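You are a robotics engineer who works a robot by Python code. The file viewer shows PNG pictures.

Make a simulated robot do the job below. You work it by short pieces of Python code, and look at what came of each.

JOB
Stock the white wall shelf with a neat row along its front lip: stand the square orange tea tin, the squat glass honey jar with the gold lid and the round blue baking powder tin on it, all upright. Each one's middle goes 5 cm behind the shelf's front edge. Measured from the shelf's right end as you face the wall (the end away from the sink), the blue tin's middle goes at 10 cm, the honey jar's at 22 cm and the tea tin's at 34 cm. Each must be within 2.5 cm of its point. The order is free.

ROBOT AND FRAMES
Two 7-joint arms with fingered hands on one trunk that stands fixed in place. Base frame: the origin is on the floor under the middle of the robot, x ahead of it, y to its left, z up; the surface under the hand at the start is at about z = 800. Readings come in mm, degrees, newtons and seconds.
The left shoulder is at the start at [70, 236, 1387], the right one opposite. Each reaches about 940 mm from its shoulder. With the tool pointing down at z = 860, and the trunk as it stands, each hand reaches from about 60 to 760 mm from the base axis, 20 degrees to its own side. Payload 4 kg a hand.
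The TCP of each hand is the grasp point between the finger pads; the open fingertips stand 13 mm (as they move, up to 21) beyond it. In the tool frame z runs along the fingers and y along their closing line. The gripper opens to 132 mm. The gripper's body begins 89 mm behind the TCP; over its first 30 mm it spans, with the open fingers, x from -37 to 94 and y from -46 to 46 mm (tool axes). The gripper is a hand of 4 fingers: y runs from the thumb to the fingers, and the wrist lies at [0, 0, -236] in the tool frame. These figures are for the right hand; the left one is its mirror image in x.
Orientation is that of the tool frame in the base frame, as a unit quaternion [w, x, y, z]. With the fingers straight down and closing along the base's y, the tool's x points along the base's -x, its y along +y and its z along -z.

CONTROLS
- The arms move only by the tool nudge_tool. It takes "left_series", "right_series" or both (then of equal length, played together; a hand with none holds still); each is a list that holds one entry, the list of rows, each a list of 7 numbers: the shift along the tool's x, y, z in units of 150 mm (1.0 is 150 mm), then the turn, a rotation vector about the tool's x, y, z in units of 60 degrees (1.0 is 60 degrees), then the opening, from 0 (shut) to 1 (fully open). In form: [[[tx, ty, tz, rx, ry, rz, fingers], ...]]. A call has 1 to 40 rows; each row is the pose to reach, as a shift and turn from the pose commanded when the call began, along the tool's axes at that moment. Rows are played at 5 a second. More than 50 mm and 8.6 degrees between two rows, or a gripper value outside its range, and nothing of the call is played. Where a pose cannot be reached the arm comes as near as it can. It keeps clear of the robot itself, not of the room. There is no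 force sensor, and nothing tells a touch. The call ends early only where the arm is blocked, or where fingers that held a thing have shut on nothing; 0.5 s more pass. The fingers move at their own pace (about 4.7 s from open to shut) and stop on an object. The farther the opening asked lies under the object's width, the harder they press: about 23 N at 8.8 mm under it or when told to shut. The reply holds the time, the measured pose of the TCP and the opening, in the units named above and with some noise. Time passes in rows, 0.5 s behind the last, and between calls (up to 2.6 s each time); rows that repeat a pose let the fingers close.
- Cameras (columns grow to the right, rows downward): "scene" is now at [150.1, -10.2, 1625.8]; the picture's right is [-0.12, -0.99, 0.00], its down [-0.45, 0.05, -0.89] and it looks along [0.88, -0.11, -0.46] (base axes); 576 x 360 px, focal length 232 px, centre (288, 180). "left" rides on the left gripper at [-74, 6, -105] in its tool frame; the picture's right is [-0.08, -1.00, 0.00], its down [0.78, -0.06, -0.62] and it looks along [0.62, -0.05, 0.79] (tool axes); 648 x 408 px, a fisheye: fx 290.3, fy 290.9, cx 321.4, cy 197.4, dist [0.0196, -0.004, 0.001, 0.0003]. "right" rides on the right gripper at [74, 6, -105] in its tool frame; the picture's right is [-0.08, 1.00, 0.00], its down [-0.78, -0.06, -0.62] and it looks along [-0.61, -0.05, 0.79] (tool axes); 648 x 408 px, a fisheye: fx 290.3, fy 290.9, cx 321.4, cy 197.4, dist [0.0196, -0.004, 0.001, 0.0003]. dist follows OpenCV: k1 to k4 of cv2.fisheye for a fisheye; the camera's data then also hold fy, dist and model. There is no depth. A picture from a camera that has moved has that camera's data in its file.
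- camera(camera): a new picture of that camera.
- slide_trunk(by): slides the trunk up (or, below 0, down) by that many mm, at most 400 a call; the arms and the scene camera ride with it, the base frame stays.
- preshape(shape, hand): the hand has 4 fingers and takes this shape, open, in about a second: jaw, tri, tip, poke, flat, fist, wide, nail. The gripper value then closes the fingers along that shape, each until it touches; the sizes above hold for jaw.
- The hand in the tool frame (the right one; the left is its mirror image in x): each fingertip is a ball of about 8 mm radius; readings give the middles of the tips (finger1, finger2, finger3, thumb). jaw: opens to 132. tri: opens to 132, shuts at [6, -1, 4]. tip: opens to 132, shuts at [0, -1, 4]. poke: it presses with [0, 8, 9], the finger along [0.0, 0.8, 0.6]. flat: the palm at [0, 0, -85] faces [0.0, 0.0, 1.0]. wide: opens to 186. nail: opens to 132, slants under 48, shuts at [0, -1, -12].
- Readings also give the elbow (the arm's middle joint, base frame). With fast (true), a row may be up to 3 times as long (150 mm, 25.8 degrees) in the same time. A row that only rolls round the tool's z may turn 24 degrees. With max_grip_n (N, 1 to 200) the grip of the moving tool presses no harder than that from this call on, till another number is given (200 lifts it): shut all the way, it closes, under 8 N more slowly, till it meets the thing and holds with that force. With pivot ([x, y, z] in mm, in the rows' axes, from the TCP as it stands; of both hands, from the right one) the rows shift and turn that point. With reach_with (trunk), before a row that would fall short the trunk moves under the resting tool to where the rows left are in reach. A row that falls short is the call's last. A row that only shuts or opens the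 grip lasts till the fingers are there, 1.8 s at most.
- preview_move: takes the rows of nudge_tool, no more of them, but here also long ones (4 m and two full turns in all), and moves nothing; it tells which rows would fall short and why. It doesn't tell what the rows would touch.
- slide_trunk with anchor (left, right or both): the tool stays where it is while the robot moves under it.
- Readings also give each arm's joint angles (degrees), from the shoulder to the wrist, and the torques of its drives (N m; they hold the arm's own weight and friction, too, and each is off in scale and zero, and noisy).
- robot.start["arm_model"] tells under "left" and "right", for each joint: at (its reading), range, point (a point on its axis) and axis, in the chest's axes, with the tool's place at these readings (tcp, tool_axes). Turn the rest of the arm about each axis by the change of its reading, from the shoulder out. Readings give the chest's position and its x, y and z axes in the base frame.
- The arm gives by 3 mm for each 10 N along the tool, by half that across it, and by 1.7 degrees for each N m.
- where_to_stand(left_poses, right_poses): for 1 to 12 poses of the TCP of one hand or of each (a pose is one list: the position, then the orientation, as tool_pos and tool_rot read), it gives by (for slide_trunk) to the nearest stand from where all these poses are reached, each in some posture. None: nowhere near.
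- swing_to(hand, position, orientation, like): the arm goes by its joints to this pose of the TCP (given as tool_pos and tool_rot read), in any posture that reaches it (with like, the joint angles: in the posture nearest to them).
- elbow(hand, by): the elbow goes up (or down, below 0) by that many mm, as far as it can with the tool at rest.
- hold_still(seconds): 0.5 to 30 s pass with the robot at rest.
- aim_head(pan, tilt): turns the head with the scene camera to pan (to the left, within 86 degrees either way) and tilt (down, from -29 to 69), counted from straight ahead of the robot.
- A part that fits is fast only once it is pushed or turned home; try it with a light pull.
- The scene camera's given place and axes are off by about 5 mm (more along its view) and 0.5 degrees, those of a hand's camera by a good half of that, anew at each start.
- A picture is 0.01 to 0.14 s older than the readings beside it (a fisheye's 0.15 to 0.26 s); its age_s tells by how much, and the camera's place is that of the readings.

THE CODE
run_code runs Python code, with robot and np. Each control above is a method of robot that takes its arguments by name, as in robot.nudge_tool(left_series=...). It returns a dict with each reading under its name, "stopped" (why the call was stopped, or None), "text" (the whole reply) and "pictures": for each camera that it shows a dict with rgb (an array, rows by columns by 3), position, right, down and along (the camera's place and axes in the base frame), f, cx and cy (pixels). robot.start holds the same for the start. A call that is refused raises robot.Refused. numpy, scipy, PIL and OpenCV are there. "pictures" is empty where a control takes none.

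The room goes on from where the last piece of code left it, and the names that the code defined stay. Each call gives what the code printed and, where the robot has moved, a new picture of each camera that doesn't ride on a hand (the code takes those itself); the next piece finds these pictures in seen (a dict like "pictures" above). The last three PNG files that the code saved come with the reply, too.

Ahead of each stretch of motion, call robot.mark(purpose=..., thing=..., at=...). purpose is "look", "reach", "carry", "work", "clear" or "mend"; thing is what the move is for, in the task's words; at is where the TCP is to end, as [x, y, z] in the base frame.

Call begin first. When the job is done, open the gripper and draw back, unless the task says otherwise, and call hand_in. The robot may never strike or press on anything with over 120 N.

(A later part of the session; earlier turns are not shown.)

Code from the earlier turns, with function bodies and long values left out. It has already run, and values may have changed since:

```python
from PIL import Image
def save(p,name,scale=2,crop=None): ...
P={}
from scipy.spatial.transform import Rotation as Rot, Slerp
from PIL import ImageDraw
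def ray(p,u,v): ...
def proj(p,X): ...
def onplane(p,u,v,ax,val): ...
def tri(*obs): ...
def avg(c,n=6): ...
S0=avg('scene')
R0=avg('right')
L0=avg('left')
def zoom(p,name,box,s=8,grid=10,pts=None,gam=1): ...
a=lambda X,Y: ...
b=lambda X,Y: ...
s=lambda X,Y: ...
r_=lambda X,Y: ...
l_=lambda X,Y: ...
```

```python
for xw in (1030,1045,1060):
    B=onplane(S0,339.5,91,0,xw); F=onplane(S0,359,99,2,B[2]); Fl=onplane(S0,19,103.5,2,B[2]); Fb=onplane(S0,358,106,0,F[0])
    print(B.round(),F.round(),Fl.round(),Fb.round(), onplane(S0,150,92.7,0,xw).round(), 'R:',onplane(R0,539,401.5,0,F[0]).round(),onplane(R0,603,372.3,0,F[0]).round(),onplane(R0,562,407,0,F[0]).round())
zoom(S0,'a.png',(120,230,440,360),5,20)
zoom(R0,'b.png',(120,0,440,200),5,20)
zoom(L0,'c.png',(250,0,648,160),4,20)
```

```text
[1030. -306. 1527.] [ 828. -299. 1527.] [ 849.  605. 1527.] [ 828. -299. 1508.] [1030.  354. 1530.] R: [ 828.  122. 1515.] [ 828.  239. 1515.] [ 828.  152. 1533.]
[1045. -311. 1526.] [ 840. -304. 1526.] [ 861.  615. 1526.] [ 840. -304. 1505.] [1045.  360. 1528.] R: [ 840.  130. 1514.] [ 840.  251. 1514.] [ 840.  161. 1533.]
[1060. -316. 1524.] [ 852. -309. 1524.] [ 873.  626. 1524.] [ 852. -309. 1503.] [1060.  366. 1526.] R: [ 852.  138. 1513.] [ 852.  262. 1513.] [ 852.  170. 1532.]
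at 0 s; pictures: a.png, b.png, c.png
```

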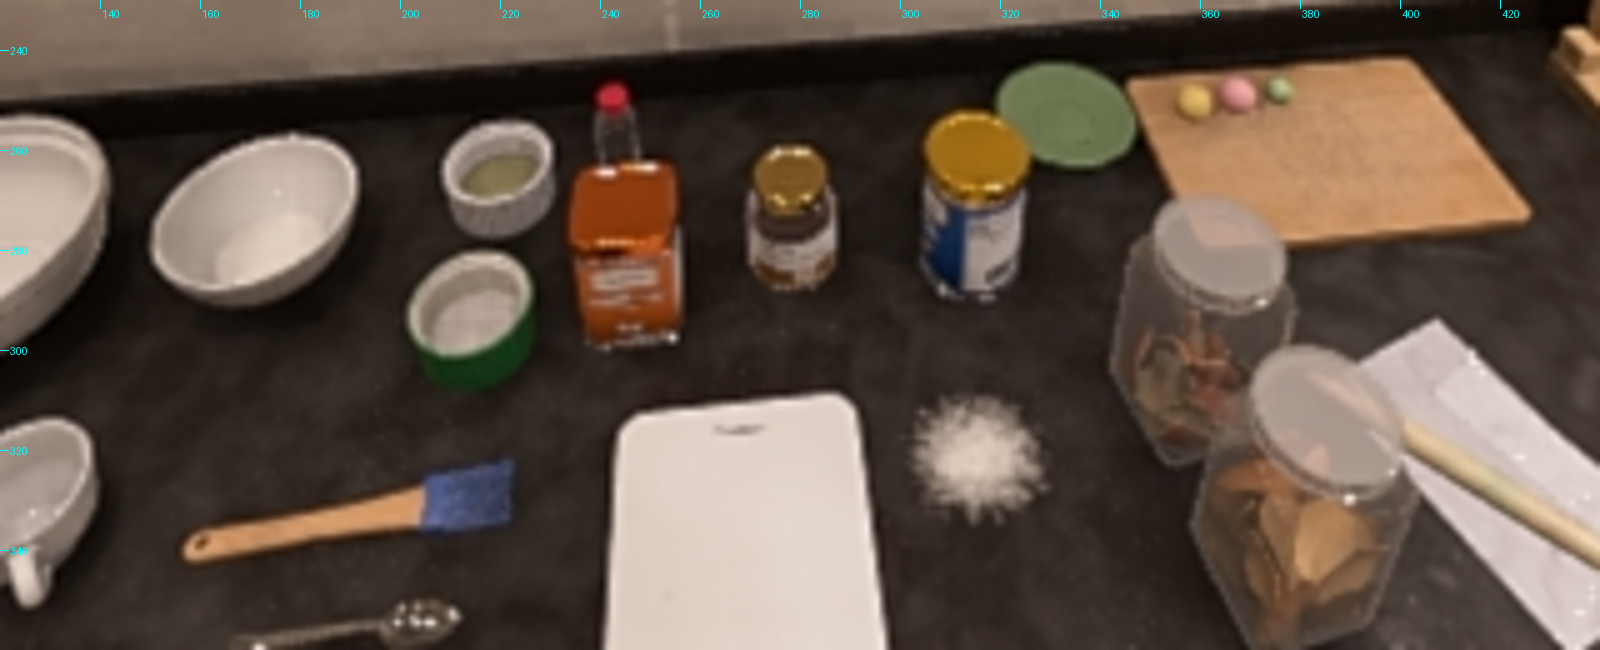

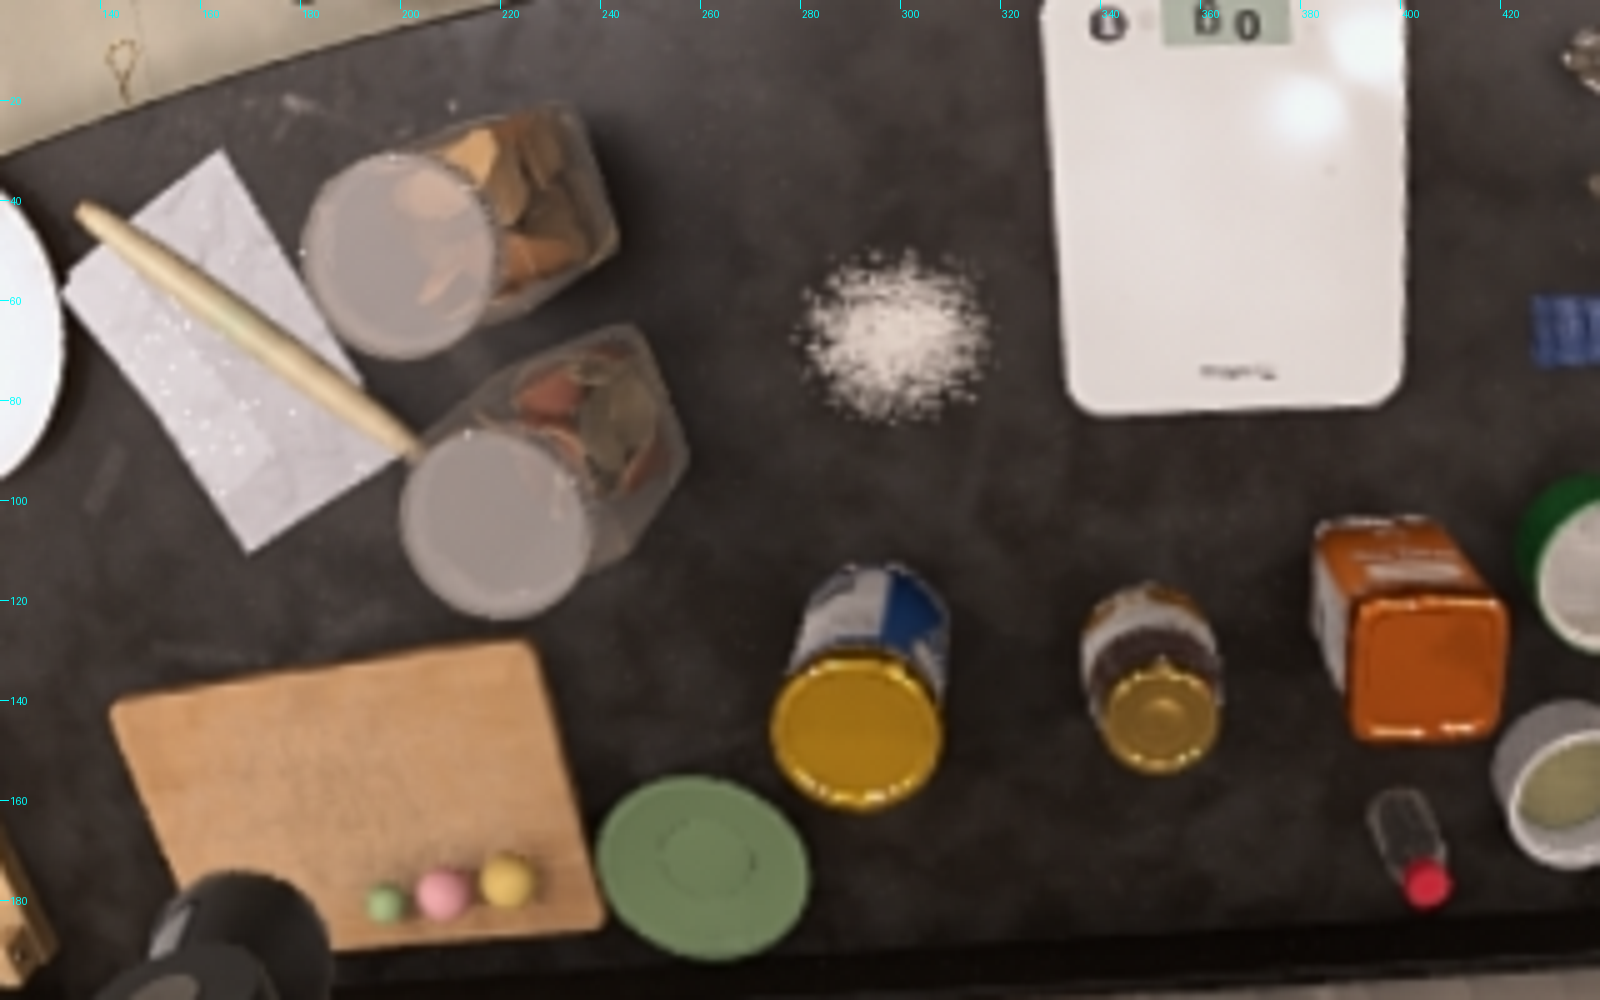

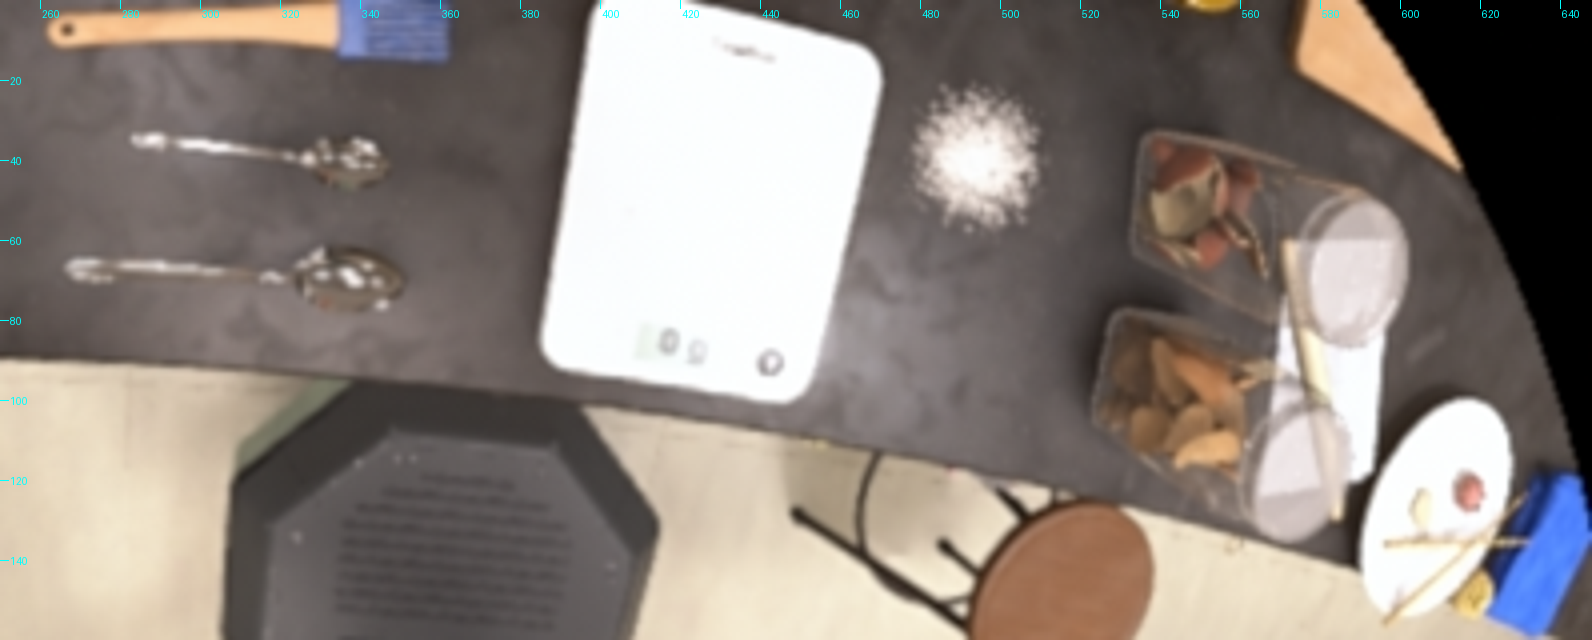

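```python
from scipy.optimize import least_squares
S0['cam']='scene';R0['cam']='right';L0['cam']='left'
a2=lambda X,Y:(S0,120+X/5,230+Y/5); b2=lambda X,Y:(R0,120+X/5,Y/5); c2=lambda X,Y:(L0,250+X/4,Y/4)
PTS={ # name: (obs, constraints {axis:(global name or None, offset, sigma)})
'blue':([a(1084,274),b(255,433)],{}),
'honey':([a(748,315),b(683,414)],{}),
'tea':([a(449,368),b(1055,344)],{}),
'redcap':([a(428,170),b(1053,647)],{}),
'gram':([a(172,546),b(1315,211)],{}),
'wram':([a(221,291),b(1271,524)],{}),
'saucer':([a2(1066,115),b2(703,868)],{}),
'salt':([a2(977,456),b2(896,336),c2(977,158)],{2:('zc',1,2)}),
'logo':([a2(738,430),b2(1239,372),c2(745,50)],{}),
'hole':([a2(201,544),r_(984,130),c2(67,30)],{2:('zc',7,4)}),
'pink':([a2(1238,94),b2(443,894)],{}),
'yel':([a2(1194,102),b2(508,881)],{}),
'grn':([a2(1279,90),b2(385,903)],{}),
'bc1':([a2(1533,215),b2(108,706)],{2:('zb',0,1)}),
'bc2':([a2(1125,79),b2(607,928)],{2:('zb',0,1)}),
'paper':([a2(1438,318),b2(249,554)],{2:('zc',1,1.5)}),
'button':([b2(1107,24),c2(770,362)],{}),
'lid1':([a2(1219,249),b2(495,525),c2(1358,268)],{}),
'lid2':([a2(1327,416),b2(399,256),c2(1300,474)],{}),
'grout':([a(536,92),b(910,785)],{0:('xw',0,2),2:('zu',0,2)}),
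'grout2':([s(933,577),r_(394,417)],{0:('xw',0,2),2:('zu',0,2)}),
'shBR':([(S0,339.5,91)],{0:('xw',0,2),1:('yr',0,.5),2:('zs',0,.3)}),
'shFR':([(S0,359.2,99)],{0:('xf',0,.5),1:('yr',0,.5),2:('zs',0,.3)}),
'shFL':([(S0,19,103.5)],{0:('xf',0,.5),2:('zs',0,.3)}),
'shB2':([(S0,150,92.7)],{0:('xw',0,2),2:('zs',0,.3)}),
'shFRb':([(S0,358,106)],{0:('xf',0,.5),1:('yr',0,.5),2:('zl',0,.3)}),
'shFLb':([(S0,23,111.7)],{0:('xf',0,.5),2:('zl',0,.3)}),
'shR1':([(R0,539,401.5)],{0:('xf',0,.5),2:('zl',0,.3)}),
'shR2':([(R0,603,372.3)],{0:('xf',0,.5),2:('zl',0,.3)}),
'shR3':([(R0,562,407.3)],{0:('xf',0,.5),2:('zs',0,.3)}),
}
G0=dict(zc=800,zb=812,xw=1040,zu=840,yr=-300,zs=1530,xf=840,zl=1510,yaw=0)
def corr(p,e):
    q=dict(p);M=np.stack([p['right'],p['down'],p['along']],1)
    M2=M@Rot.from_rotvec(np.radians(e[:3])).as_matrix()
    q['right'],q['down'],q['along']=M2.T; q['position']=np.array(p['position'])+M@e[3:]; return q
def BA(PTS,verbose=True):
    names=list(PTS);gn=list(G0);cams=['scene','right','left']
    X0=[]
    for n in names:
        obs,c=PTS[n]
        if len(obs)>1: X0.append(tri(*obs)[0])
        else:
            ax=list(c)[0]; X0.append(onplane(*obs[0],ax,G0[c[ax][0]]+c[ax][1]))
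    x0=np.r_[np.zeros(18),[G0[g] for g in gn],np.ravel(X0)]
    def res(x,rep=False):
        E={c:x[6*i:6*i+6] for i,c in enumerate(cams)};G=dict(zip(gn,x[18:18+len(gn)]));X=x[18+len(gn):].reshape(-1,3)
        r=[E['scene']/[.4,.4,.4,4,4,7],E['right']/[.25,.25,.25,2.5,2.5,4],E['left']/[.25,.25,.25,2.5,2.5,4],[(G['zc']-800)/8,G['yaw']/2]]
        cache={}
        Rz=Rot.from_euler('z',-G['yaw'],degrees=True).as_matrix(); c0=np.array([840,0,0])
        for n,Xi in zip(names,X):
            obs,c=PTS[n];rr=[]
            for p,u,v in obs:
                if id(p) not in cache: cache[id(p)]=corr(p,E[p['cam']])
                d=proj(cache[id(p)],Xi)[0]-[u,v]; r.append(d/.5); rr.append(d.round(1).tolist())
            Xl=Rz@(Xi-c0)+c0
            for ax,(g,o,sg) in c.items(): r.append([(Xl[ax]-G[g]-o)/sg])
            if rep: print(n,Xi.round(1),rr)
        return np.concatenate(r)
    sol=least_squares(res,x0,loss='soft_l1',f_scale=2,x_scale='jac');x=sol.x
    sd=np.sqrt(np.diag(np.linalg.pinv(sol.jac.T@sol.jac)))
    if verbose: res(x,True)
    E={c:x[6*i:6*i+6] for i,c in enumerate(cams)};G=dict(zip(gn,x[18:18+len(gn)]))
    print({c:e.round(2).tolist() for c,e in E.items()});print({g:(round(float(G[g]),1),round(float(sd[18+i]),1)) for i,g in enumerate(gn)})
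    return E,G,dict(zip(names,x[18+len(gn):].reshape(-1,3)))
E,G,X=BA(PTS)
```

```text
blue [ 811.6 -199.   925.9] [[-0.0, -0.0], [-0.0, -0.0]]
honey [829.6 -50.9 899.2] [[-0.1, -0.0], [-0.1, -0.0]]
tea [800.9  78.9 914.4] [[-0.1, -0.1], [-0.1, -0.0]]
redcap [948.3  97.5 887.2] [[0.3, 0.2], [0.2, 0.1]]
gram [780.9 200.3 844.9] [[-0.1, -0.0], [-0.1, -0.0]]
wram [919.  199.  848.4] [[0.1, 0.1], [0.1, 0.0]]
saucer [ 949.8 -322.2  817. ] [[-0.0, 0.0], [-0.0, -0.0]]
salt [ 649.5 -170.5  798.8] [[-0.0, 0.0], [0.1, 0.1], [0.1, 0.1]]
logo [ 6.746e+02 -6.000e-01  8.199e+02] [[-0.0, -0.1], [-0.1, -0.1], [-0.0, 0.0]]
hole [643.2 355.8 805.6] [[0.6, 0.4], [0.7, 0.1], [0.1, -0.1]]
pink [ 942.7 -487.5  833. ] [[-0.0, 0.0], [-0.0, 0.0]]
yel [ 938.  -442.   832.1] [[-0.0, 0.0], [-0.0, 0.0]]
grn [ 948.8 -532.7  827.8] [[0.0, -0.0], [0.0, -0.0]]
bc1 [ 789.1 -687.5  819.1] [[-0.3, 0.1], [-0.2, 0.0]]
bc2 [ 987.3 -392.6  819.2] [[-0.1, 0.2], [-0.0, 0.1]]
paper [ 717.  -562.4  799.2] [[-0.2, 0.2], [-0.2, 0.1]]
button [498.4 -56.3 816.8] [[-0.0, 0.0], [-0.0, 0.0]]
lid1 [ 673.4 -336.2  964.6] [[0.2, -0.4], [-0.0, 0.2], [-0.5, 0.2]]
lid2 [ 549.5 -350.   967.1] [[0.0, 0.0], [0.1, -0.2], [0.3, -0.2]]
grout [1037.7   48.9  856.2] [[0.0, -0.3], [0.0, -0.1]]
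grout2 [1037.8 -554.5  857.1] [[-0.1, 0.2], [-0.1, -0.0]]
shBR [1037.2 -303.  1533.1] [[-0.4, 0.2]]
shFR [ 842.6 -302.7 1533.1] [[0.0, -0.3]]
shFL [ 843.5  601.3 1533.1] [[-0.0, -0.1]]
shB2 [1038.5  360.  1533.2] [[0.0, 0.4]]
shFRb [ 842.6 -302.6 1513.2] [[0.3, -0.3]]
shFLb [ 843.5  601.4 1513.2] [[-0.0, -0.3]]
shR1 [ 843.   134.3 1513.3] [[-0.1, -0.2]]
shR2 [ 843.2  256.5 1513.3] [[-0.1, -0.1]]
shR3 [ 843.1  165.7 1533.1] [[0.0, 0.1]]
{'scene': [0.14, -0.31, -0.24, 2.95, -5.51, 1.15], 'right': [0.15, -0.1, 0.05, 1.4, -1.17, -2.38], 'left': [0.04, -0.09, 0.01, 0.31, -1.26, 1.94]}
{'zc': (798.2, 6.0), 'zb': (819.1, 9.8), 'xw': (1037.9, 9.0), 'zu': (856.7, 10.0), 'yr': (-302.7, 5.3), 'zs': (1533.1, 2.9), 'xf': (842.9, 9.0), 'zl': (1513.3, 2.9), 'yaw': (-0.1, 0.5)}
at 0 s; pictures: none, as the robot has not moved
```

```python
Sc=corr(S0,E['scene']);Rc=corr(R0,E['right'])
def circ(c,r,z,n=40):
    t=np.linspace(0,2*np.pi,n,endpoint=False);return np.stack([c[0]+r*np.cos(t),c[1]+r*np.sin(t),np.full(n,z)],1)
def sq(c,h,z,yaw,n=10):
    t=np.linspace(-h,h,n);p=np.r_[np.c_[t,0*t+h],np.c_[t,0*t-h],np.c_[0*t+h,t],np.c_[0*t-h,t]]
    y=np.radians(yaw);p=p@np.array([[np.cos(y),np.sin(y)],[-np.sin(y),np.cos(y)]])+c[:2];return np.c_[p,np.full(len(p),z)]
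bb=lambda X,Y,z:onplane(Rc,255+X/7,85+Y/7,2,z).round(1)
print('blue lid',bb(134,430,923),bb(376,436,923))
print('honey lid',bb(603,412,897),bb(763,412,897),'body',bb(572,345,850),bb(766,345,850))
print('tea: back edge',bb(975,446,913),bb(1130,441,913),'right edge',bb(948,280,913),bb(944,410,913),'left edge',bb(1168,280,910),bb(1160,405,910),'front',bb(980,238,913),bb(1135,236,913),'bottom',bb(905,134,798),bb(1050,126,798))
pts=np.r_[circ(X['blue'],40,925),circ(X['blue'],38,798),circ(X['honey'],28,899),circ(X['honey'],35,800),circ(X['honey'],35,865),sq(X['tea'],38,913,0),sq(X['tea'],37,798,0)]
zoom(Sc,'a.png',(195,230,355,320),9,pts=pts,gam=.7);zoom(Rc,'b.png',(255,85,465,205),7,pts=pts,gam=.7)
print('jar corners',[onplane(Rc,*b2(*q)[1:],2,800).round() for q in[(690,455),(632,325),(620,240),(575,103)]])
```

```text
blue lid [ 808. -241.  923.] [ 817.9 -157.9  923. ]
honey lid [828.1 -79.  897. ] [831.8 -21.8 897. ] body [823.6 -87.7 850. ] [828.1 -14.8 850. ]
tea: back edge [840.9  52.8 913. ] [841.4 110.7 913. ] right edge [775.9  40.1 913. ] [825.9  40.7 913. ] left edge [779.5 119.9 910. ] [828.7 121.7 910. ] front [760.7  50.6 913. ] [761.3 105.4 913. ] bottom [764.9  46.8 798. ] [763.  104.7 798. ]
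jar corners [array([ 701., -286.,  800.]), array([ 626., -305.,  800.]), array([ 581., -303.,  800.]), array([ 507., -315.,  800.])]
at 0 s; pictures: a.png, b.png
```

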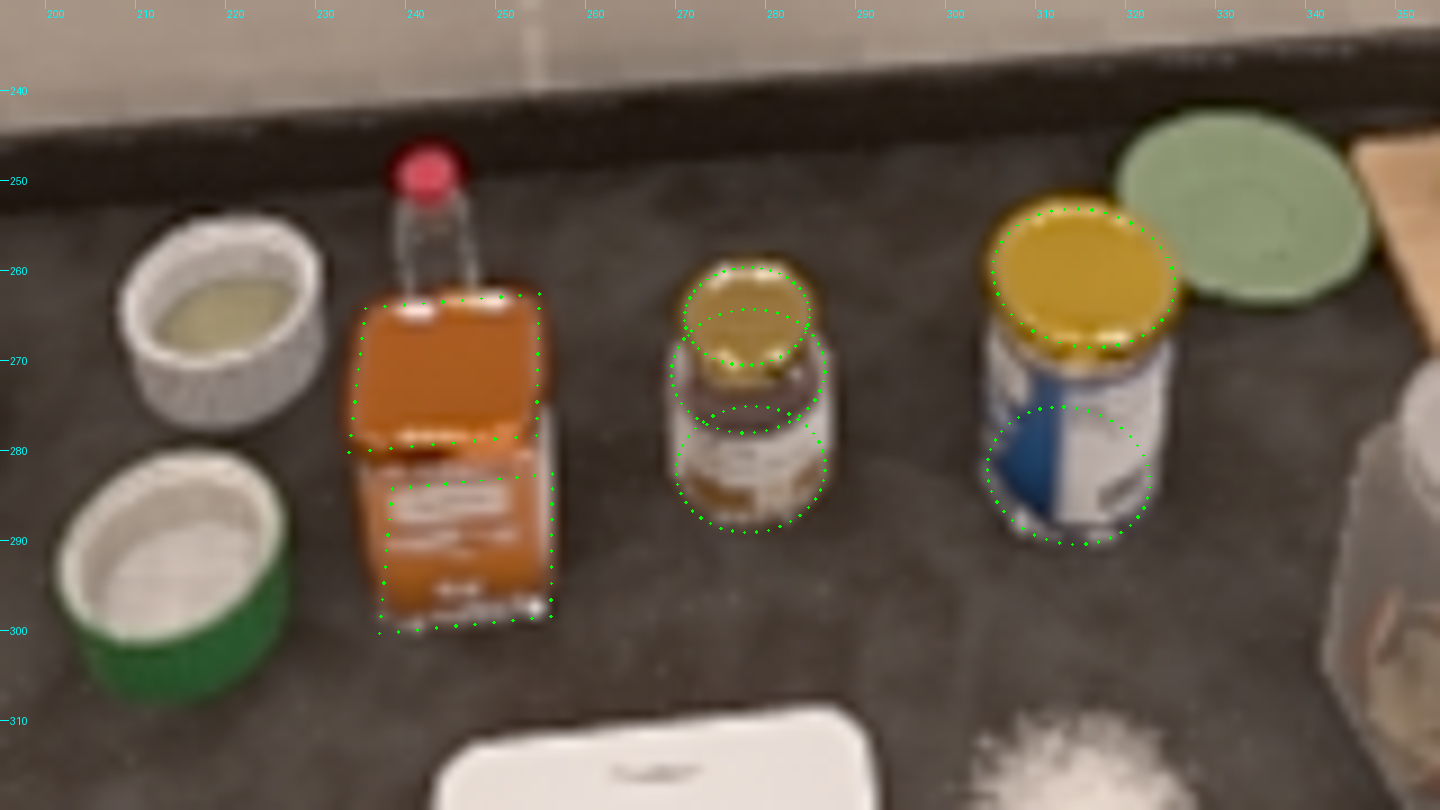

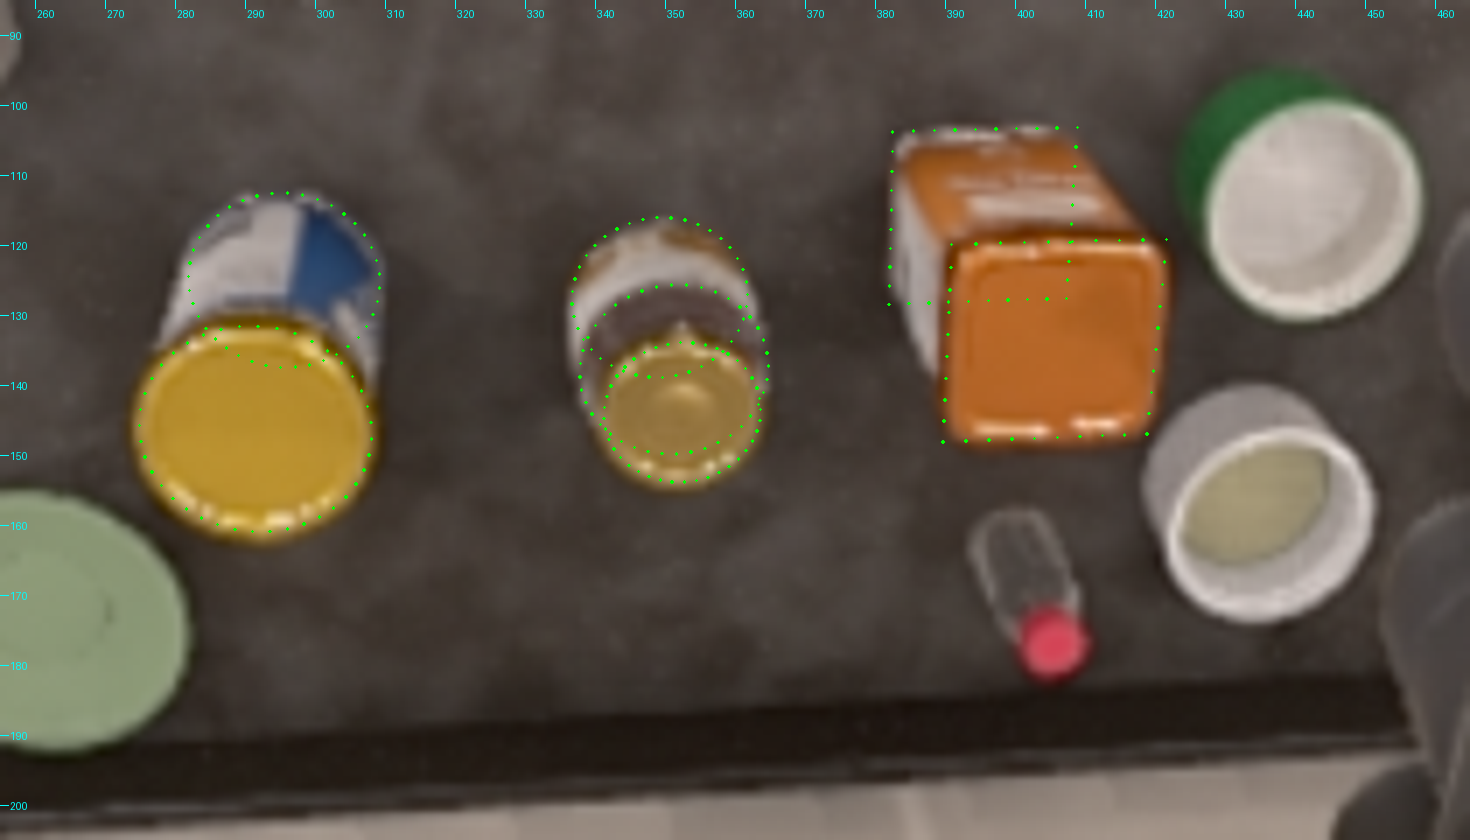

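```python
AM=robot.start['arm_model']
def fk(h,q,chest=(5.1,-.3,1385.8)):
    m=AM[h];R=np.eye(3);t=np.zeros(3);pts=[]
    for i in range(7):
        p=np.array(m['point'][i]);ax=np.array(m['axis'][i]);ax/=np.linalg.norm(ax)
        pts.append(R@p+t)
        Ri=Rot.from_rotvec(ax*np.radians(q[i]-m['at'][i])).as_matrix()
        t=R@(p-Ri@p)+t;R=R@Ri
    C=np.array(robot.start['chest axes']).T
    return C@(R@m['tcp']+t)+chest,C@R@np.array(m['tool_axes']).T,np.array(pts)@C.T+chest
def side(h,pitch,yaw):
    p,y=np.radians([pitch,yaw]);z=np.array([np.cos(p)*np.cos(y),np.cos(p)*np.sin(y),-np.sin(p)])
    yy=np.array([-np.sin(y),np.cos(y),0])*(1 if h=='left' else -1)
    return np.stack([np.cross(yy,z),yy,z],1)
def quat(R): q=Rot.from_matrix(R).as_quat();return [float(q[3]),*map(float,q[:3])]
def mat(q): return Rot.from_quat([*q[1:],q[0]]).as_matrix()
def ik(h,p,R,q0,dz=0,w=.02,qref=None):
    rg=np.array(AM[h]['range']);qref=np.array(q0 if qref is None else qref,float)
    def f(q):
        t,Rq,_=fk(h,q,(5.1,-.3,1385.8+dz));return np.r_[t-p,300*Rot.from_matrix(Rq@R.T).as_rotvec(),w*(q-qref)]
    s_=least_squares(f,np.clip(q0,rg[:,0]+.1,rg[:,1]-.1),bounds=(rg[:,0],rg[:,1]))
    return s_.x,np.linalg.norm(s_.fun[:6])
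for h in('left','right'): print(fk(h,robot.start[h+'_joint angles']))
qn=[40,25,0,70,0,0,0]
np.set_printoptions(suppress=True,linewidth=200)
for h,name,pk,pl,yaw in[('right','blue',(816,-199,866),(898,-203,1620),0),('right','honey',(835,-51,843),(898,-83,1600),10),('right','tea',(806,80,858),(898,37,1615),0),('left','tea',(806,80,858),(898,37,1615),0)]:
  for pitch in(15,25):
    R=side(h,pitch,yaw)
    for p,dzs in((pk,(0,-100,-200)),(pl,(-50,0,70))):
      for dz in dzs:
        q,e=ik(h,np.array(p),R,qn,dz);print(h,name,pitch,p,dz,q.round(),round(e,1),'elbow',fk(h,q,(5.1,-.3,1385.8+dz))[2][3].round())
    print('  stand',robot.where_to_stand(**{h+'_poses':[list(pk)+quat(R),list(pl)+quat(R)]})['text'])
```

```text
(array([ 578.60924092,  234.58046159, 1356.1870041 ]), array([[-1.00002284e+00, -1.55711882e-04,  3.90248204e-03],
       [-1.62194125e-04,  1.00000048e+00, -1.03835104e-04],
       [-3.90271640e-03, -1.07852257e-04, -1.00002309e+00]]), array([[  69.80228   ,  161.00042   , 1386.04123   ],
       [  69.802643  ,  234.30049   , 1386.08992006],
       [ 130.75495369,  268.72331866, 1463.23769344],
       [ 295.03171902,  328.32048649, 1635.18869489],
       [ 538.98789329,  186.95384527, 1641.47710277],
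       [ 577.69420222,  234.62321315, 1592.59242975],
       [ 577.93485688,  234.59001933, 1537.59110114]]))
(array([ 561.95803958, -109.4682665 , 1435.64527172]), array([[-1.00003065e+00, -1.32935896e-04,  3.54552824e-03],
       [-1.39576848e-04,  9.99998828e-01,  2.35035510e-03],
       [-3.54521642e-03,  2.35291653e-03, -1.00002934e+00]]), array([[  69.90152   , -163.49972   , 1386.068     ],
       [  69.90152894, -236.69972   , 1386.11923997],
       [ 124.35618345, -228.89202876, 1474.60219063],
       [ 272.72223657, -193.07008272, 1666.41032   ],
       [ 514.40541034,  -49.95355504, 1691.13843434],
       [ 561.1401552 , -110.0456474 , 1672.05210772],
       [ 561.31165822, -109.90438009, 1617.0506005 ]]))
right blue 15 (816, -199, 866) 0 [ 34. -12.  35.  33. -15.   7.  54.] 0.0 elbow [ 283. -185. 1115.]
right blue 15 (816, -199, 866) -100 [ 27. -20.  29.  64. -10. -13.  59.] 0.0 elbow [ 243. -132. 1002.]
right blue 15 (816, -199, 866) -200 [ 26. -23.  23.  80.  -4. -28.  60.] 0.0 elbow [ 239. -112.  907.]
right blue 15 (898, -203, 1620) -50 [108. -10.  17.  26.  30. -53.  56.] 0.0 elbow [ 387. -186. 1473.]
right blue 15 (898, -203, 1620) 0 [ 98. -14.  20.  42.  37. -54.  45.] 0.0 elbow [ 401. -161. 1464.]
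right blue 15 (898, -203, 1620) 70 [ 87. -18.  21.  55.  38. -55.  40.] 0.0 elbow [ 405. -140. 1466.]
  stand by: None
right blue 25 (816, -199, 866) 0 [ 34. -16.  36.  43.  -7.  -9.  53.] 0.0 elbow [ 278. -158. 1117.]
right blue 25 (816, -199, 866) -100 [ 30. -23.  30.  67.  -1. -26.  53.] 0.0 elbow [ 255. -116. 1016.]
right blue 25 (816, -199, 866) -200 [ 30. -23.  21.  81.   7. -40.  55.] 0.0 elbow [ 256. -111.  919.]
right blue 25 (898, -203, 1620) -50 [117.  -3.  -2.  10.   0. -60.  93.] 13.3 elbow [ 366. -220. 1519.]
right blue 25 (898, -203, 1620) 0 [109.  -7.   9.  20.  25. -61.  66.] 0.0 elbow [ 387. -198. 1527.]
right blue 25 (898, -203, 1620) 70 [ 96. -13.  16.  39.  42. -60.  44.] 0.0 elbow [ 405. -166. 1522.]
  stand by: None
right honey 15 (835, -51, 843) 0 [ 43. -11.   1.  10.  -0.  19.  81.] 28.1 elbow [ 327. -168. 1161.]
right honey 15 (835, -51, 843) -100 [ 34. -23.  28.  44. -10.  -4.  52.] 0.0 elbow [ 275. -114. 1032.]
right honey 15 (835, -51, 843) -200 [ 29. -23.  11.  66.  -1. -20.  64.] 0.0 elbow [ 251. -106.  918.]
right honey 15 (898, -83, 1600) -50 [107. -17.  21.  27.  26. -52.  57.] 0.0 elbow [ 382. -145. 1461.]
right honey 15 (898, -83, 1600) 0 [ 96. -22.  22.  42.  31. -54.  48.] 0.0 elbow [ 392. -119. 1452.]
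right honey 15 (898, -83, 1600) 70 [ 83. -23.  16.  55.  28. -56.  51.] 0.0 elbow [ 394. -109. 1445.]
  stand by: None
right honey 25 (835, -51, 843) 0 [ 46. -13.  11.  10.  -0.   8.  71.] 15.8 elbow [ 337. -166. 1173.]
right honey 25 (835, -51, 843) -100 [ 34. -23.  20.  49.   0. -17.  57.] 0.0 elbow [ 277. -111. 1035.]
right honey 25 (835, -51, 843) -200 [ 32. -23.   8.  67.   7. -33.  63.] 0.0 elbow [ 265. -105.  929.]
right honey 25 (898, -83, 1600) -50 [115. -10.   4.  10.   0. -58.  91.] 14.3 elbow [ 367. -180. 1509.]
right honey 25 (898, -83, 1600) 0 [108. -14.  14.  19.  21. -59.  67.] 0.1 elbow [ 383. -158. 1519.]
right honey 25 (898, -83, 1600) 70 [ 94. -21.  18.  39.  36. -60.  47.] 0.0 elbow [ 395. -124. 1510.]
  stand by: None
right tea 15 (806, 80, 858) 0 [ 46. -19. -95.  10.  26. -26. 172.] 52.9 elbow [ 298.  -95. 1163.]
right tea 15 (806, 80, 858) -100 [ 51. -21. -93.  11.  27. -30. 169.] 0.5 elbow [ 313.  -82. 1089.]
right tea 15 (806, 80, 858) -200 [ 35. -23. -29.  49.  37. -16.  90.] 0.0 elbow [274. -87. 946.]
right tea 15 (898, 37, 1615) -50 [114. -20. -22.  10.   0. -50. 119.] 28.6 elbow [ 354. -109. 1493.]
right tea 15 (898, 37, 1615) 0 [111. -20. -25.  10.   0. -49. 122.] 10.0 elbow [ 361. -105. 1525.]
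right tea 15 (898, 37, 1615) 70 [ 95. -23. -15.  27.  25. -51.  93.] 0.1 elbow [ 383.  -93. 1514.]
  stand by: None
right tea 25 (806, 80, 858) 0 [ 49. -19. -90.  10.  16. -27. 172.] 37.2 elbow [ 310.  -91. 1180.]
right tea 25 (806, 80, 858) -100 [ 45. -23. -38.  25.  32. -18. 112.] 0.1 elbow [ 307.  -83. 1081.]
right tea 25 (806, 80, 858) -200 [ 39. -23. -29.  51.  37. -30.  89.] 0.0 elbow [287. -87. 958.]
right tea 25 (898, 37, 1615) -50 [115. -19. -15.  10.   0. -58. 114.] 52.5 elbow [ 351. -114. 1503.]
right tea 25 (898, 37, 1615) 0 [112. -20. -17.  10.   0. -57. 116.] 33.2 elbow [ 358. -110. 1536.]
right tea 25 (898, 37, 1615) 70 [107. -21. -21.  10.   0. -56. 119.] 9.7 elbow [ 368. -104. 1580.]
  stand by: None
left tea 15 (806, 80, 858) 0 [ 39. -17.  34.  18.  -8.  21.  50.] 0.1 elbow [ 304.  150. 1142.]
left tea 15 (806, 80, 858) -100 [ 24. -23.  11.  59.   5.  -5.  65.] 0.0 elbow [ 229.  104. 1004.]
left tea 15 (806, 80, 858) -200 [ 22. -23.   2.  76.  13. -20.  66.] 0.0 elbow [220. 100. 902.]
left tea 15 (898, 37, 1615) -50 [114. -15. -17.  10.   0. -51. 112.] 7.3 elbow [ 362.  138. 1500.]
left tea 15 (898, 37, 1615) 0 [106. -22.   8.  20.  33. -46.  69.] 0.1 elbow [ 373.  110. 1505.]
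left tea 15 (898, 37, 1615) 70 [ 88. -23.   1.  42.  37. -50.  65.] 0.0 elbow [ 390.   99. 1478.]
  stand by: None
left tea 25 (806, 80, 858) 0 [ 35. -23.  32.  35.   2.   2.  52.] 0.0 elbow [ 280.  114. 1135.]
left tea 25 (806, 80, 858) -100 [ 26. -23.   8.  62.  13. -19.  65.] 0.0 elbow [ 238.  102. 1010.]
left tea 25 (806, 80, 858) -200 [ 26. -23.  -0.  76.  21. -33.  63.] 0.0 elbow [239.  99. 913.]
left tea 25 (898, 37, 1615) -50 [116. -14. -11.  10.   0. -59. 108.] 32.7 elbow [ 358.  143. 1510.]
left tea 25 (898, 37, 1615) 0 [113. -15. -13.  10.   0. -58. 109.] 12.6 elbow [ 366.  139. 1543.]
left tea 25 (898, 37, 1615) 70 [103. -21.   4.  20.  33. -54.  72.] 0.1 elbow [ 380.  112. 1558.]
  stand by: None
at 0 s; pictures: scene
```

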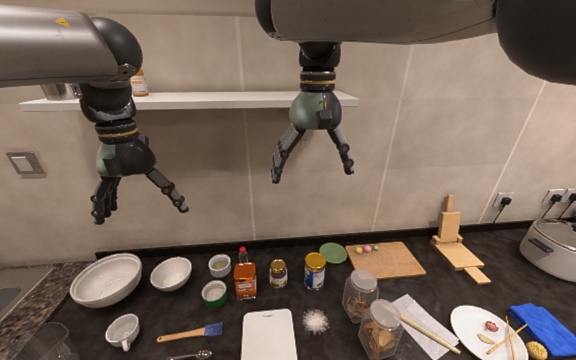

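```python
for h,name,pk,pl,yaws in[('right','blue',(816,-199,866),(898,-203,1615),(0,5)),('right','honey',(835,-51,843),(898,-83,1592),(0,12)),('right','tea',(806,80,858),(898,37,1607),(0,)),('left','tea',(806,80,858),(898,37,1607),(0,)),('left','honey',(835,-51,843),(898,-83,1592),(-20,))]:
 for yaw in yaws:
  for pitch in(5,10,15,20,25):
    R=side(h,pitch,yaw)
    print(h,name,yaw,pitch,[robot.where_to_stand(**{h+'_poses':[list(p)+quat(R)]})['by'] for p in(pk,pl)])
```

```text
right blue 0 5 [-300.0, 0.0]
right blue 0 10 [-300.0, 0.0]
right blue 0 15 [-300.0, 0.0]
right blue 0 20 [-300.0, None]
right blue 0 25 [-300.0, None]
right blue 5 5 [-300.0, 0.0]
right blue 5 10 [-300.0, 0.0]
right blue 5 15 [-300.0, 0.0]
right blue 5 20 [-300.0, None]
right blue 5 25 [-300.0, None]
right honey 0 5 [-500.0, 0.0]
right honey 0 10 [-400.0, 0.0]
right honey 0 15 [-400.0, None]
right honey 0 20 [-400.0, None]
right honey 0 25 [-400.0, None]
right honey 12 5 [-400.0, 0.0]
right honey 12 10 [-400.0, 0.0]
right honey 12 15 [-400.0, 0.0]
right honey 12 20 [-400.0, None]
right honey 12 25 [-400.0, None]
right tea 0 5 [-500.0, None]
right tea 0 10 [-500.0, None]
right tea 0 15 [-400.0, None]
right tea 0 20 [-400.0, None]
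right tea 0 25 [-400.0, None]
left tea 0 5 [-300.0, 0.0]
left tea 0 10 [-300.0, None]
left tea 0 15 [-300.0, None]
left tea 0 20 [-300.0, None]
left tea 0 25 [-300.0, None]
left honey -20 5 [-500.0, None]
left honey -20 10 [-500.0, None]
left honey -20 15 [-400.0, None]
left honey -20 20 [-400.0, None]
left honey -20 25 [-400.0, None]
at 0 s; pictures: scene
```

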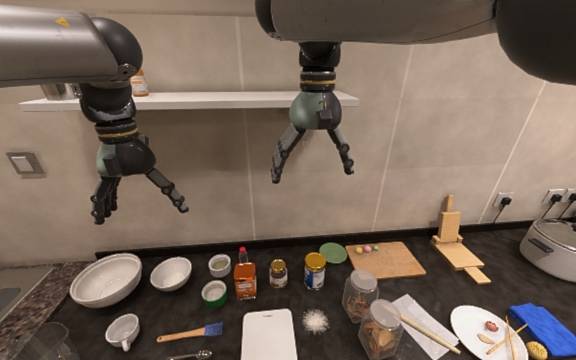

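```python
ST=dict(robot.start)
CMD={h:(np.array(ST[h+'_tool_pos'],float),mat(ST[h+'_tool_rot'])) for h in('left','right')}
def rows(h,poses,base=None):
    p0,R0_=base or CMD[h];out=[]
    for p,R,w in poses:
        out.append([*map(float,R0_.T@(np.array(p)-p0)/150),*map(float,np.degrees(Rot.from_matrix(R0_.T@R).as_rotvec())/60),float(min(1,w/132))])
    return [out]
def pv(h,poses):
    r=robot.preview_move(**{h+'_series':rows(h,poses)});return r['text']
for h,p,pitch,yaw in[('right',(816,-199,866),15,0),('right',(898,-203,1615),15,0),('right',(835,-51,843),15,12),('right',(898,-83,1592),15,12),('right',(898,37,1607),10,0),('left',(898,37,1607),10,0),('left',(806,80,858),10,0),('right',(806,80,858),10,0)]:
    print(h,p,pitch,yaw,'\n',pv(h,[(p,side(h,pitch,yaw),132)]),'\n')
```

```text
right (816, -199, 866) 15 0 
 every row is in reach
right fingertips at the last pose, as now bent (base frame): [[825.0, -273.0, 888.0], [819.0, -273.0, 866.0], [813.0, -273.0, 843.0], [818.0, -124.0, 866.0]] 

right (898, -203, 1615) 15 0 
 right hand would fall short: row 1 (row 1: joint 3, 5 at its end (1 is at the shoulder); short by 388.0 mm and 179.0 degrees; another posture of the arm reaches the last pose; with reach_with the robot looks for a place from which the rows are in reach)
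right fingertips at the last pose, as now bent (base frame): [[906.0, -278.0, 1637.0], [900.0, -278.0, 1615.0], [894.0, -278.0, 1592.0], [899.0, -129.0, 1615.0]] 

right (835, -51, 843) 15 12 
 right hand would fall short: row 1 (row 1: the arm is stretched; short by 32.0 mm and 8.0 degrees; the last pose is in reach with the trunk moved by -150.0 mm; with reach_with the robot looks for a place from which the rows are in reach)
right fingertips at the last pose, as now bent (base frame): [[859.0, -122.0, 865.0], [853.0, -123.0, 843.0], [848.0, -124.0, 821.0], [821.0, 23.0, 843.0]] 

right (898, -83, 1592) 15 12 
 right hand would fall short: row 1 (row 1: joint 3 at its end (1 is at the shoulder); short by 356.0 mm and 165.0 degrees; another posture of the arm reaches the last pose; with reach_with the robot looks for a place from which the rows are in reach)
right fingertips at the last pose, as now bent (base frame): [[921.0, -154.0, 1614.0], [915.0, -155.0, 1592.0], [909.0, -157.0, 1570.0], [883.0, -10.0, 1592.0]] 

right (898, 37, 1607) 10 0 
 right hand would fall short: row 1 (row 1: joint 3, 5 at its end (1 is at the shoulder); short by 399.0 mm and 179.0 degrees; another posture of the arm reaches the last pose; with reach_with the robot looks for a place from which the rows are in reach)
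right fingertips at the last pose, as now bent (base frame): [[904.0, -38.0, 1630.0], [900.0, -38.0, 1607.0], [896.0, -38.0, 1585.0], [899.0, 111.0, 1608.0]] 

left (898, 37, 1607) 10 0 
 every row is in reach
left fingertips at the last pose, as now bent (base frame): [[906.0, 110.0, 1632.0], [902.0, 110.0, 1609.0], [898.0, 110.0, 1586.0], [901.0, -40.0, 1609.0]] 

left (806, 80, 858) 10 0 
 left hand would fall short: row 1 (row 1: joint 3 at its end (1 is at the shoulder); short by 7.0 mm and 1.0 degrees; the last pose is in reach with the trunk moved by -100.0 mm; with reach_with the robot looks for a place from which the rows are in reach)
left fingertips at the last pose, as now bent (base frame): [[814.0, 153.0, 883.0], [810.0, 153.0, 860.0], [806.0, 153.0, 837.0], [809.0, 3.0, 860.0]] 

right (806, 80, 858) 10 0 
 right hand would fall short: row 1 (row 1: the arm would meet the robot's body; short by 555.0 mm and 154.0 degrees; the last pose is in reach with the trunk moved by -200.0 mm; with reach_with the robot looks for a place from which the rows are in reach)
right fingertips at the last pose, as now bent (base frame): [[813.0, 6.0, 881.0], [809.0, 6.0, 858.0], [805.0, 6.0, 836.0], [808.0, 155.0, 859.0]]
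at 0 s; pictures: scene
```

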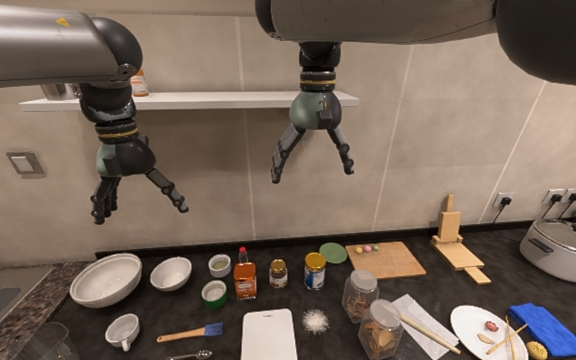

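```python
Rb=side('right',15,-5)
pre=np.array([690,-185,1060.])
q0=np.array(robot.start['right_joint angles'])
for qr in([40,10,-30,70,20,-20,100],[40,0,-10,70,10,-20,90]):
    q1,e=ik('right',pre,Rb,qr);print(q1.round(),e)
    for t in np.linspace(0,1,11):
        q=q0+(q1-q0)*t;p,R,J=fk('right',q);print(round(t,1),p.round(),'z',R[:,2].round(2),'x',R[:,0].round(2),'elb',J[3].round(),'wr',J[5].round())
```

```text
[  9.  15. -31. 104.  33. -37.  97.] 0.005790120199028254
0.0 [ 562. -109. 1436.] z [ 0.  0. -1.] x [-1. -0. -0.] elb [ 273. -193. 1666.] wr [ 561. -110. 1672.]
0.1 [ 575.  -49. 1309.] z [-0.12  0.03 -0.99] x [-0.96 -0.25  0.11] elb [ 332. -200. 1613.] wr [ 603.  -55. 1544.]
0.2 [ 555.   41. 1204.] z [-0.2   0.17 -0.97] x [-0.89 -0.45  0.1 ] elb [ 377. -208. 1548.] wr [ 602.    0. 1432.]
0.3 [ 510.  147. 1145.] z [-0.27  0.41 -0.87] x [-0.85 -0.52  0.02] elb [ 406. -217. 1475.] wr [ 574.   49. 1350.]
0.4 [ 468.  248. 1146.] z [-0.3   0.69 -0.66] x [-0.89 -0.45 -0.06] elb [ 418. -227. 1398.] wr [ 539.   84. 1301.]
0.5 [ 461.  315. 1196.] z [-0.22  0.91 -0.34] x [-0.97 -0.24 -0.03] elb [ 412. -238. 1320.] wr [ 512.   99. 1277.]
0.6 [ 506.  326. 1260.] z [ 0.02  1.   -0.02] x [-0.99  0.03  0.16] elb [ 389. -251. 1245.] wr [ 500.   89. 1264.]
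0.7 [ 590.  268. 1292.] z [0.38 0.9  0.19] x [-0.84  0.25  0.48] elb [ 348. -265. 1178.] wr [ 500.   54. 1246.]
0.8 [ 677.  149. 1264.] z [0.74 0.64 0.2 ] x [-0.51  0.34  0.79] elb [ 293. -280. 1122.] wr [ 503.   -3. 1216.]
0.9 [ 720.  -11. 1177.] z [0.96 0.29 0.02] x [-0.1   0.24  0.97] elb [ 227. -295. 1080.] wr [ 494.  -79. 1171.]
1.0 [ 690. -185. 1060.] z [ 0.96 -0.08 -0.26] x [ 0.26 -0.02  0.97] elb [ 152. -312. 1055.] wr [ 463. -165. 1121.]
[  4.  -0. -15. 105.  23. -32.  83.] 0.006087382895647448
0.0 [ 562. -109. 1436.] z [ 0.  0. -1.] x [-1. -0. -0.] elb [ 273. -193. 1666.] wr [ 561. -110. 1672.]
0.1 [ 563.  -32. 1303.] z [-0.14  0.02 -0.99] x [-0.95 -0.3   0.13] elb [ 333. -190. 1610.] wr [ 596.  -36. 1537.]
0.2 [ 523.   72. 1199.] z [-0.25  0.15 -0.96] x [-0.83 -0.54  0.13] elb [ 378. -188. 1542.] wr [ 582.   36. 1425.]
0.3 [ 454.  189. 1151.] z [-0.37  0.39 -0.84] x [-0.76 -0.65  0.03] elb [ 406. -188. 1467.] wr [ 540.   97. 1350.]
0.4 [ 390.  296. 1174.] z [-0.44  0.67 -0.6 ] x [-0.79 -0.61 -0.1 ] elb [ 415. -189. 1387.] wr [ 495.  139. 1316.]
0.5 [ 375.  365. 1254.] z [-0.39  0.89 -0.24] x [-0.9  -0.42 -0.11] elb [ 407. -191. 1307.] wr [ 466.  155. 1311.]
0.6 [ 429.  373. 1345.] z [-0.14  0.98  0.13] x [-0.99 -0.15  0.06] elb [ 380. -196. 1232.] wr [ 463.  141. 1313.]
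0.7 [ 541.  308. 1388.] z [0.26 0.89 0.37] x [-0.91  0.1   0.4 ] elb [ 336. -202. 1163.] wr [ 480.   97. 1301.]
0.8 [ 660.  178. 1348.] z [0.68 0.64 0.36] x [-0.62  0.23  0.75] elb [ 276. -209. 1106.] wr [ 500.   27. 1263.]
0.9 [ 725.    3. 1224.] z [0.95 0.28 0.11] x [-0.17  0.19  0.97] elb [ 204. -217. 1065.] wr [ 499.  -64. 1198.]
1.0 [ 690. -185. 1060.] z [ 0.96 -0.08 -0.26] x [ 0.26 -0.02  0.97] elb [ 122. -226. 1041.] wr [ 463. -165. 1121.]
at 0 s; pictures: none, as the robot has not moved
```

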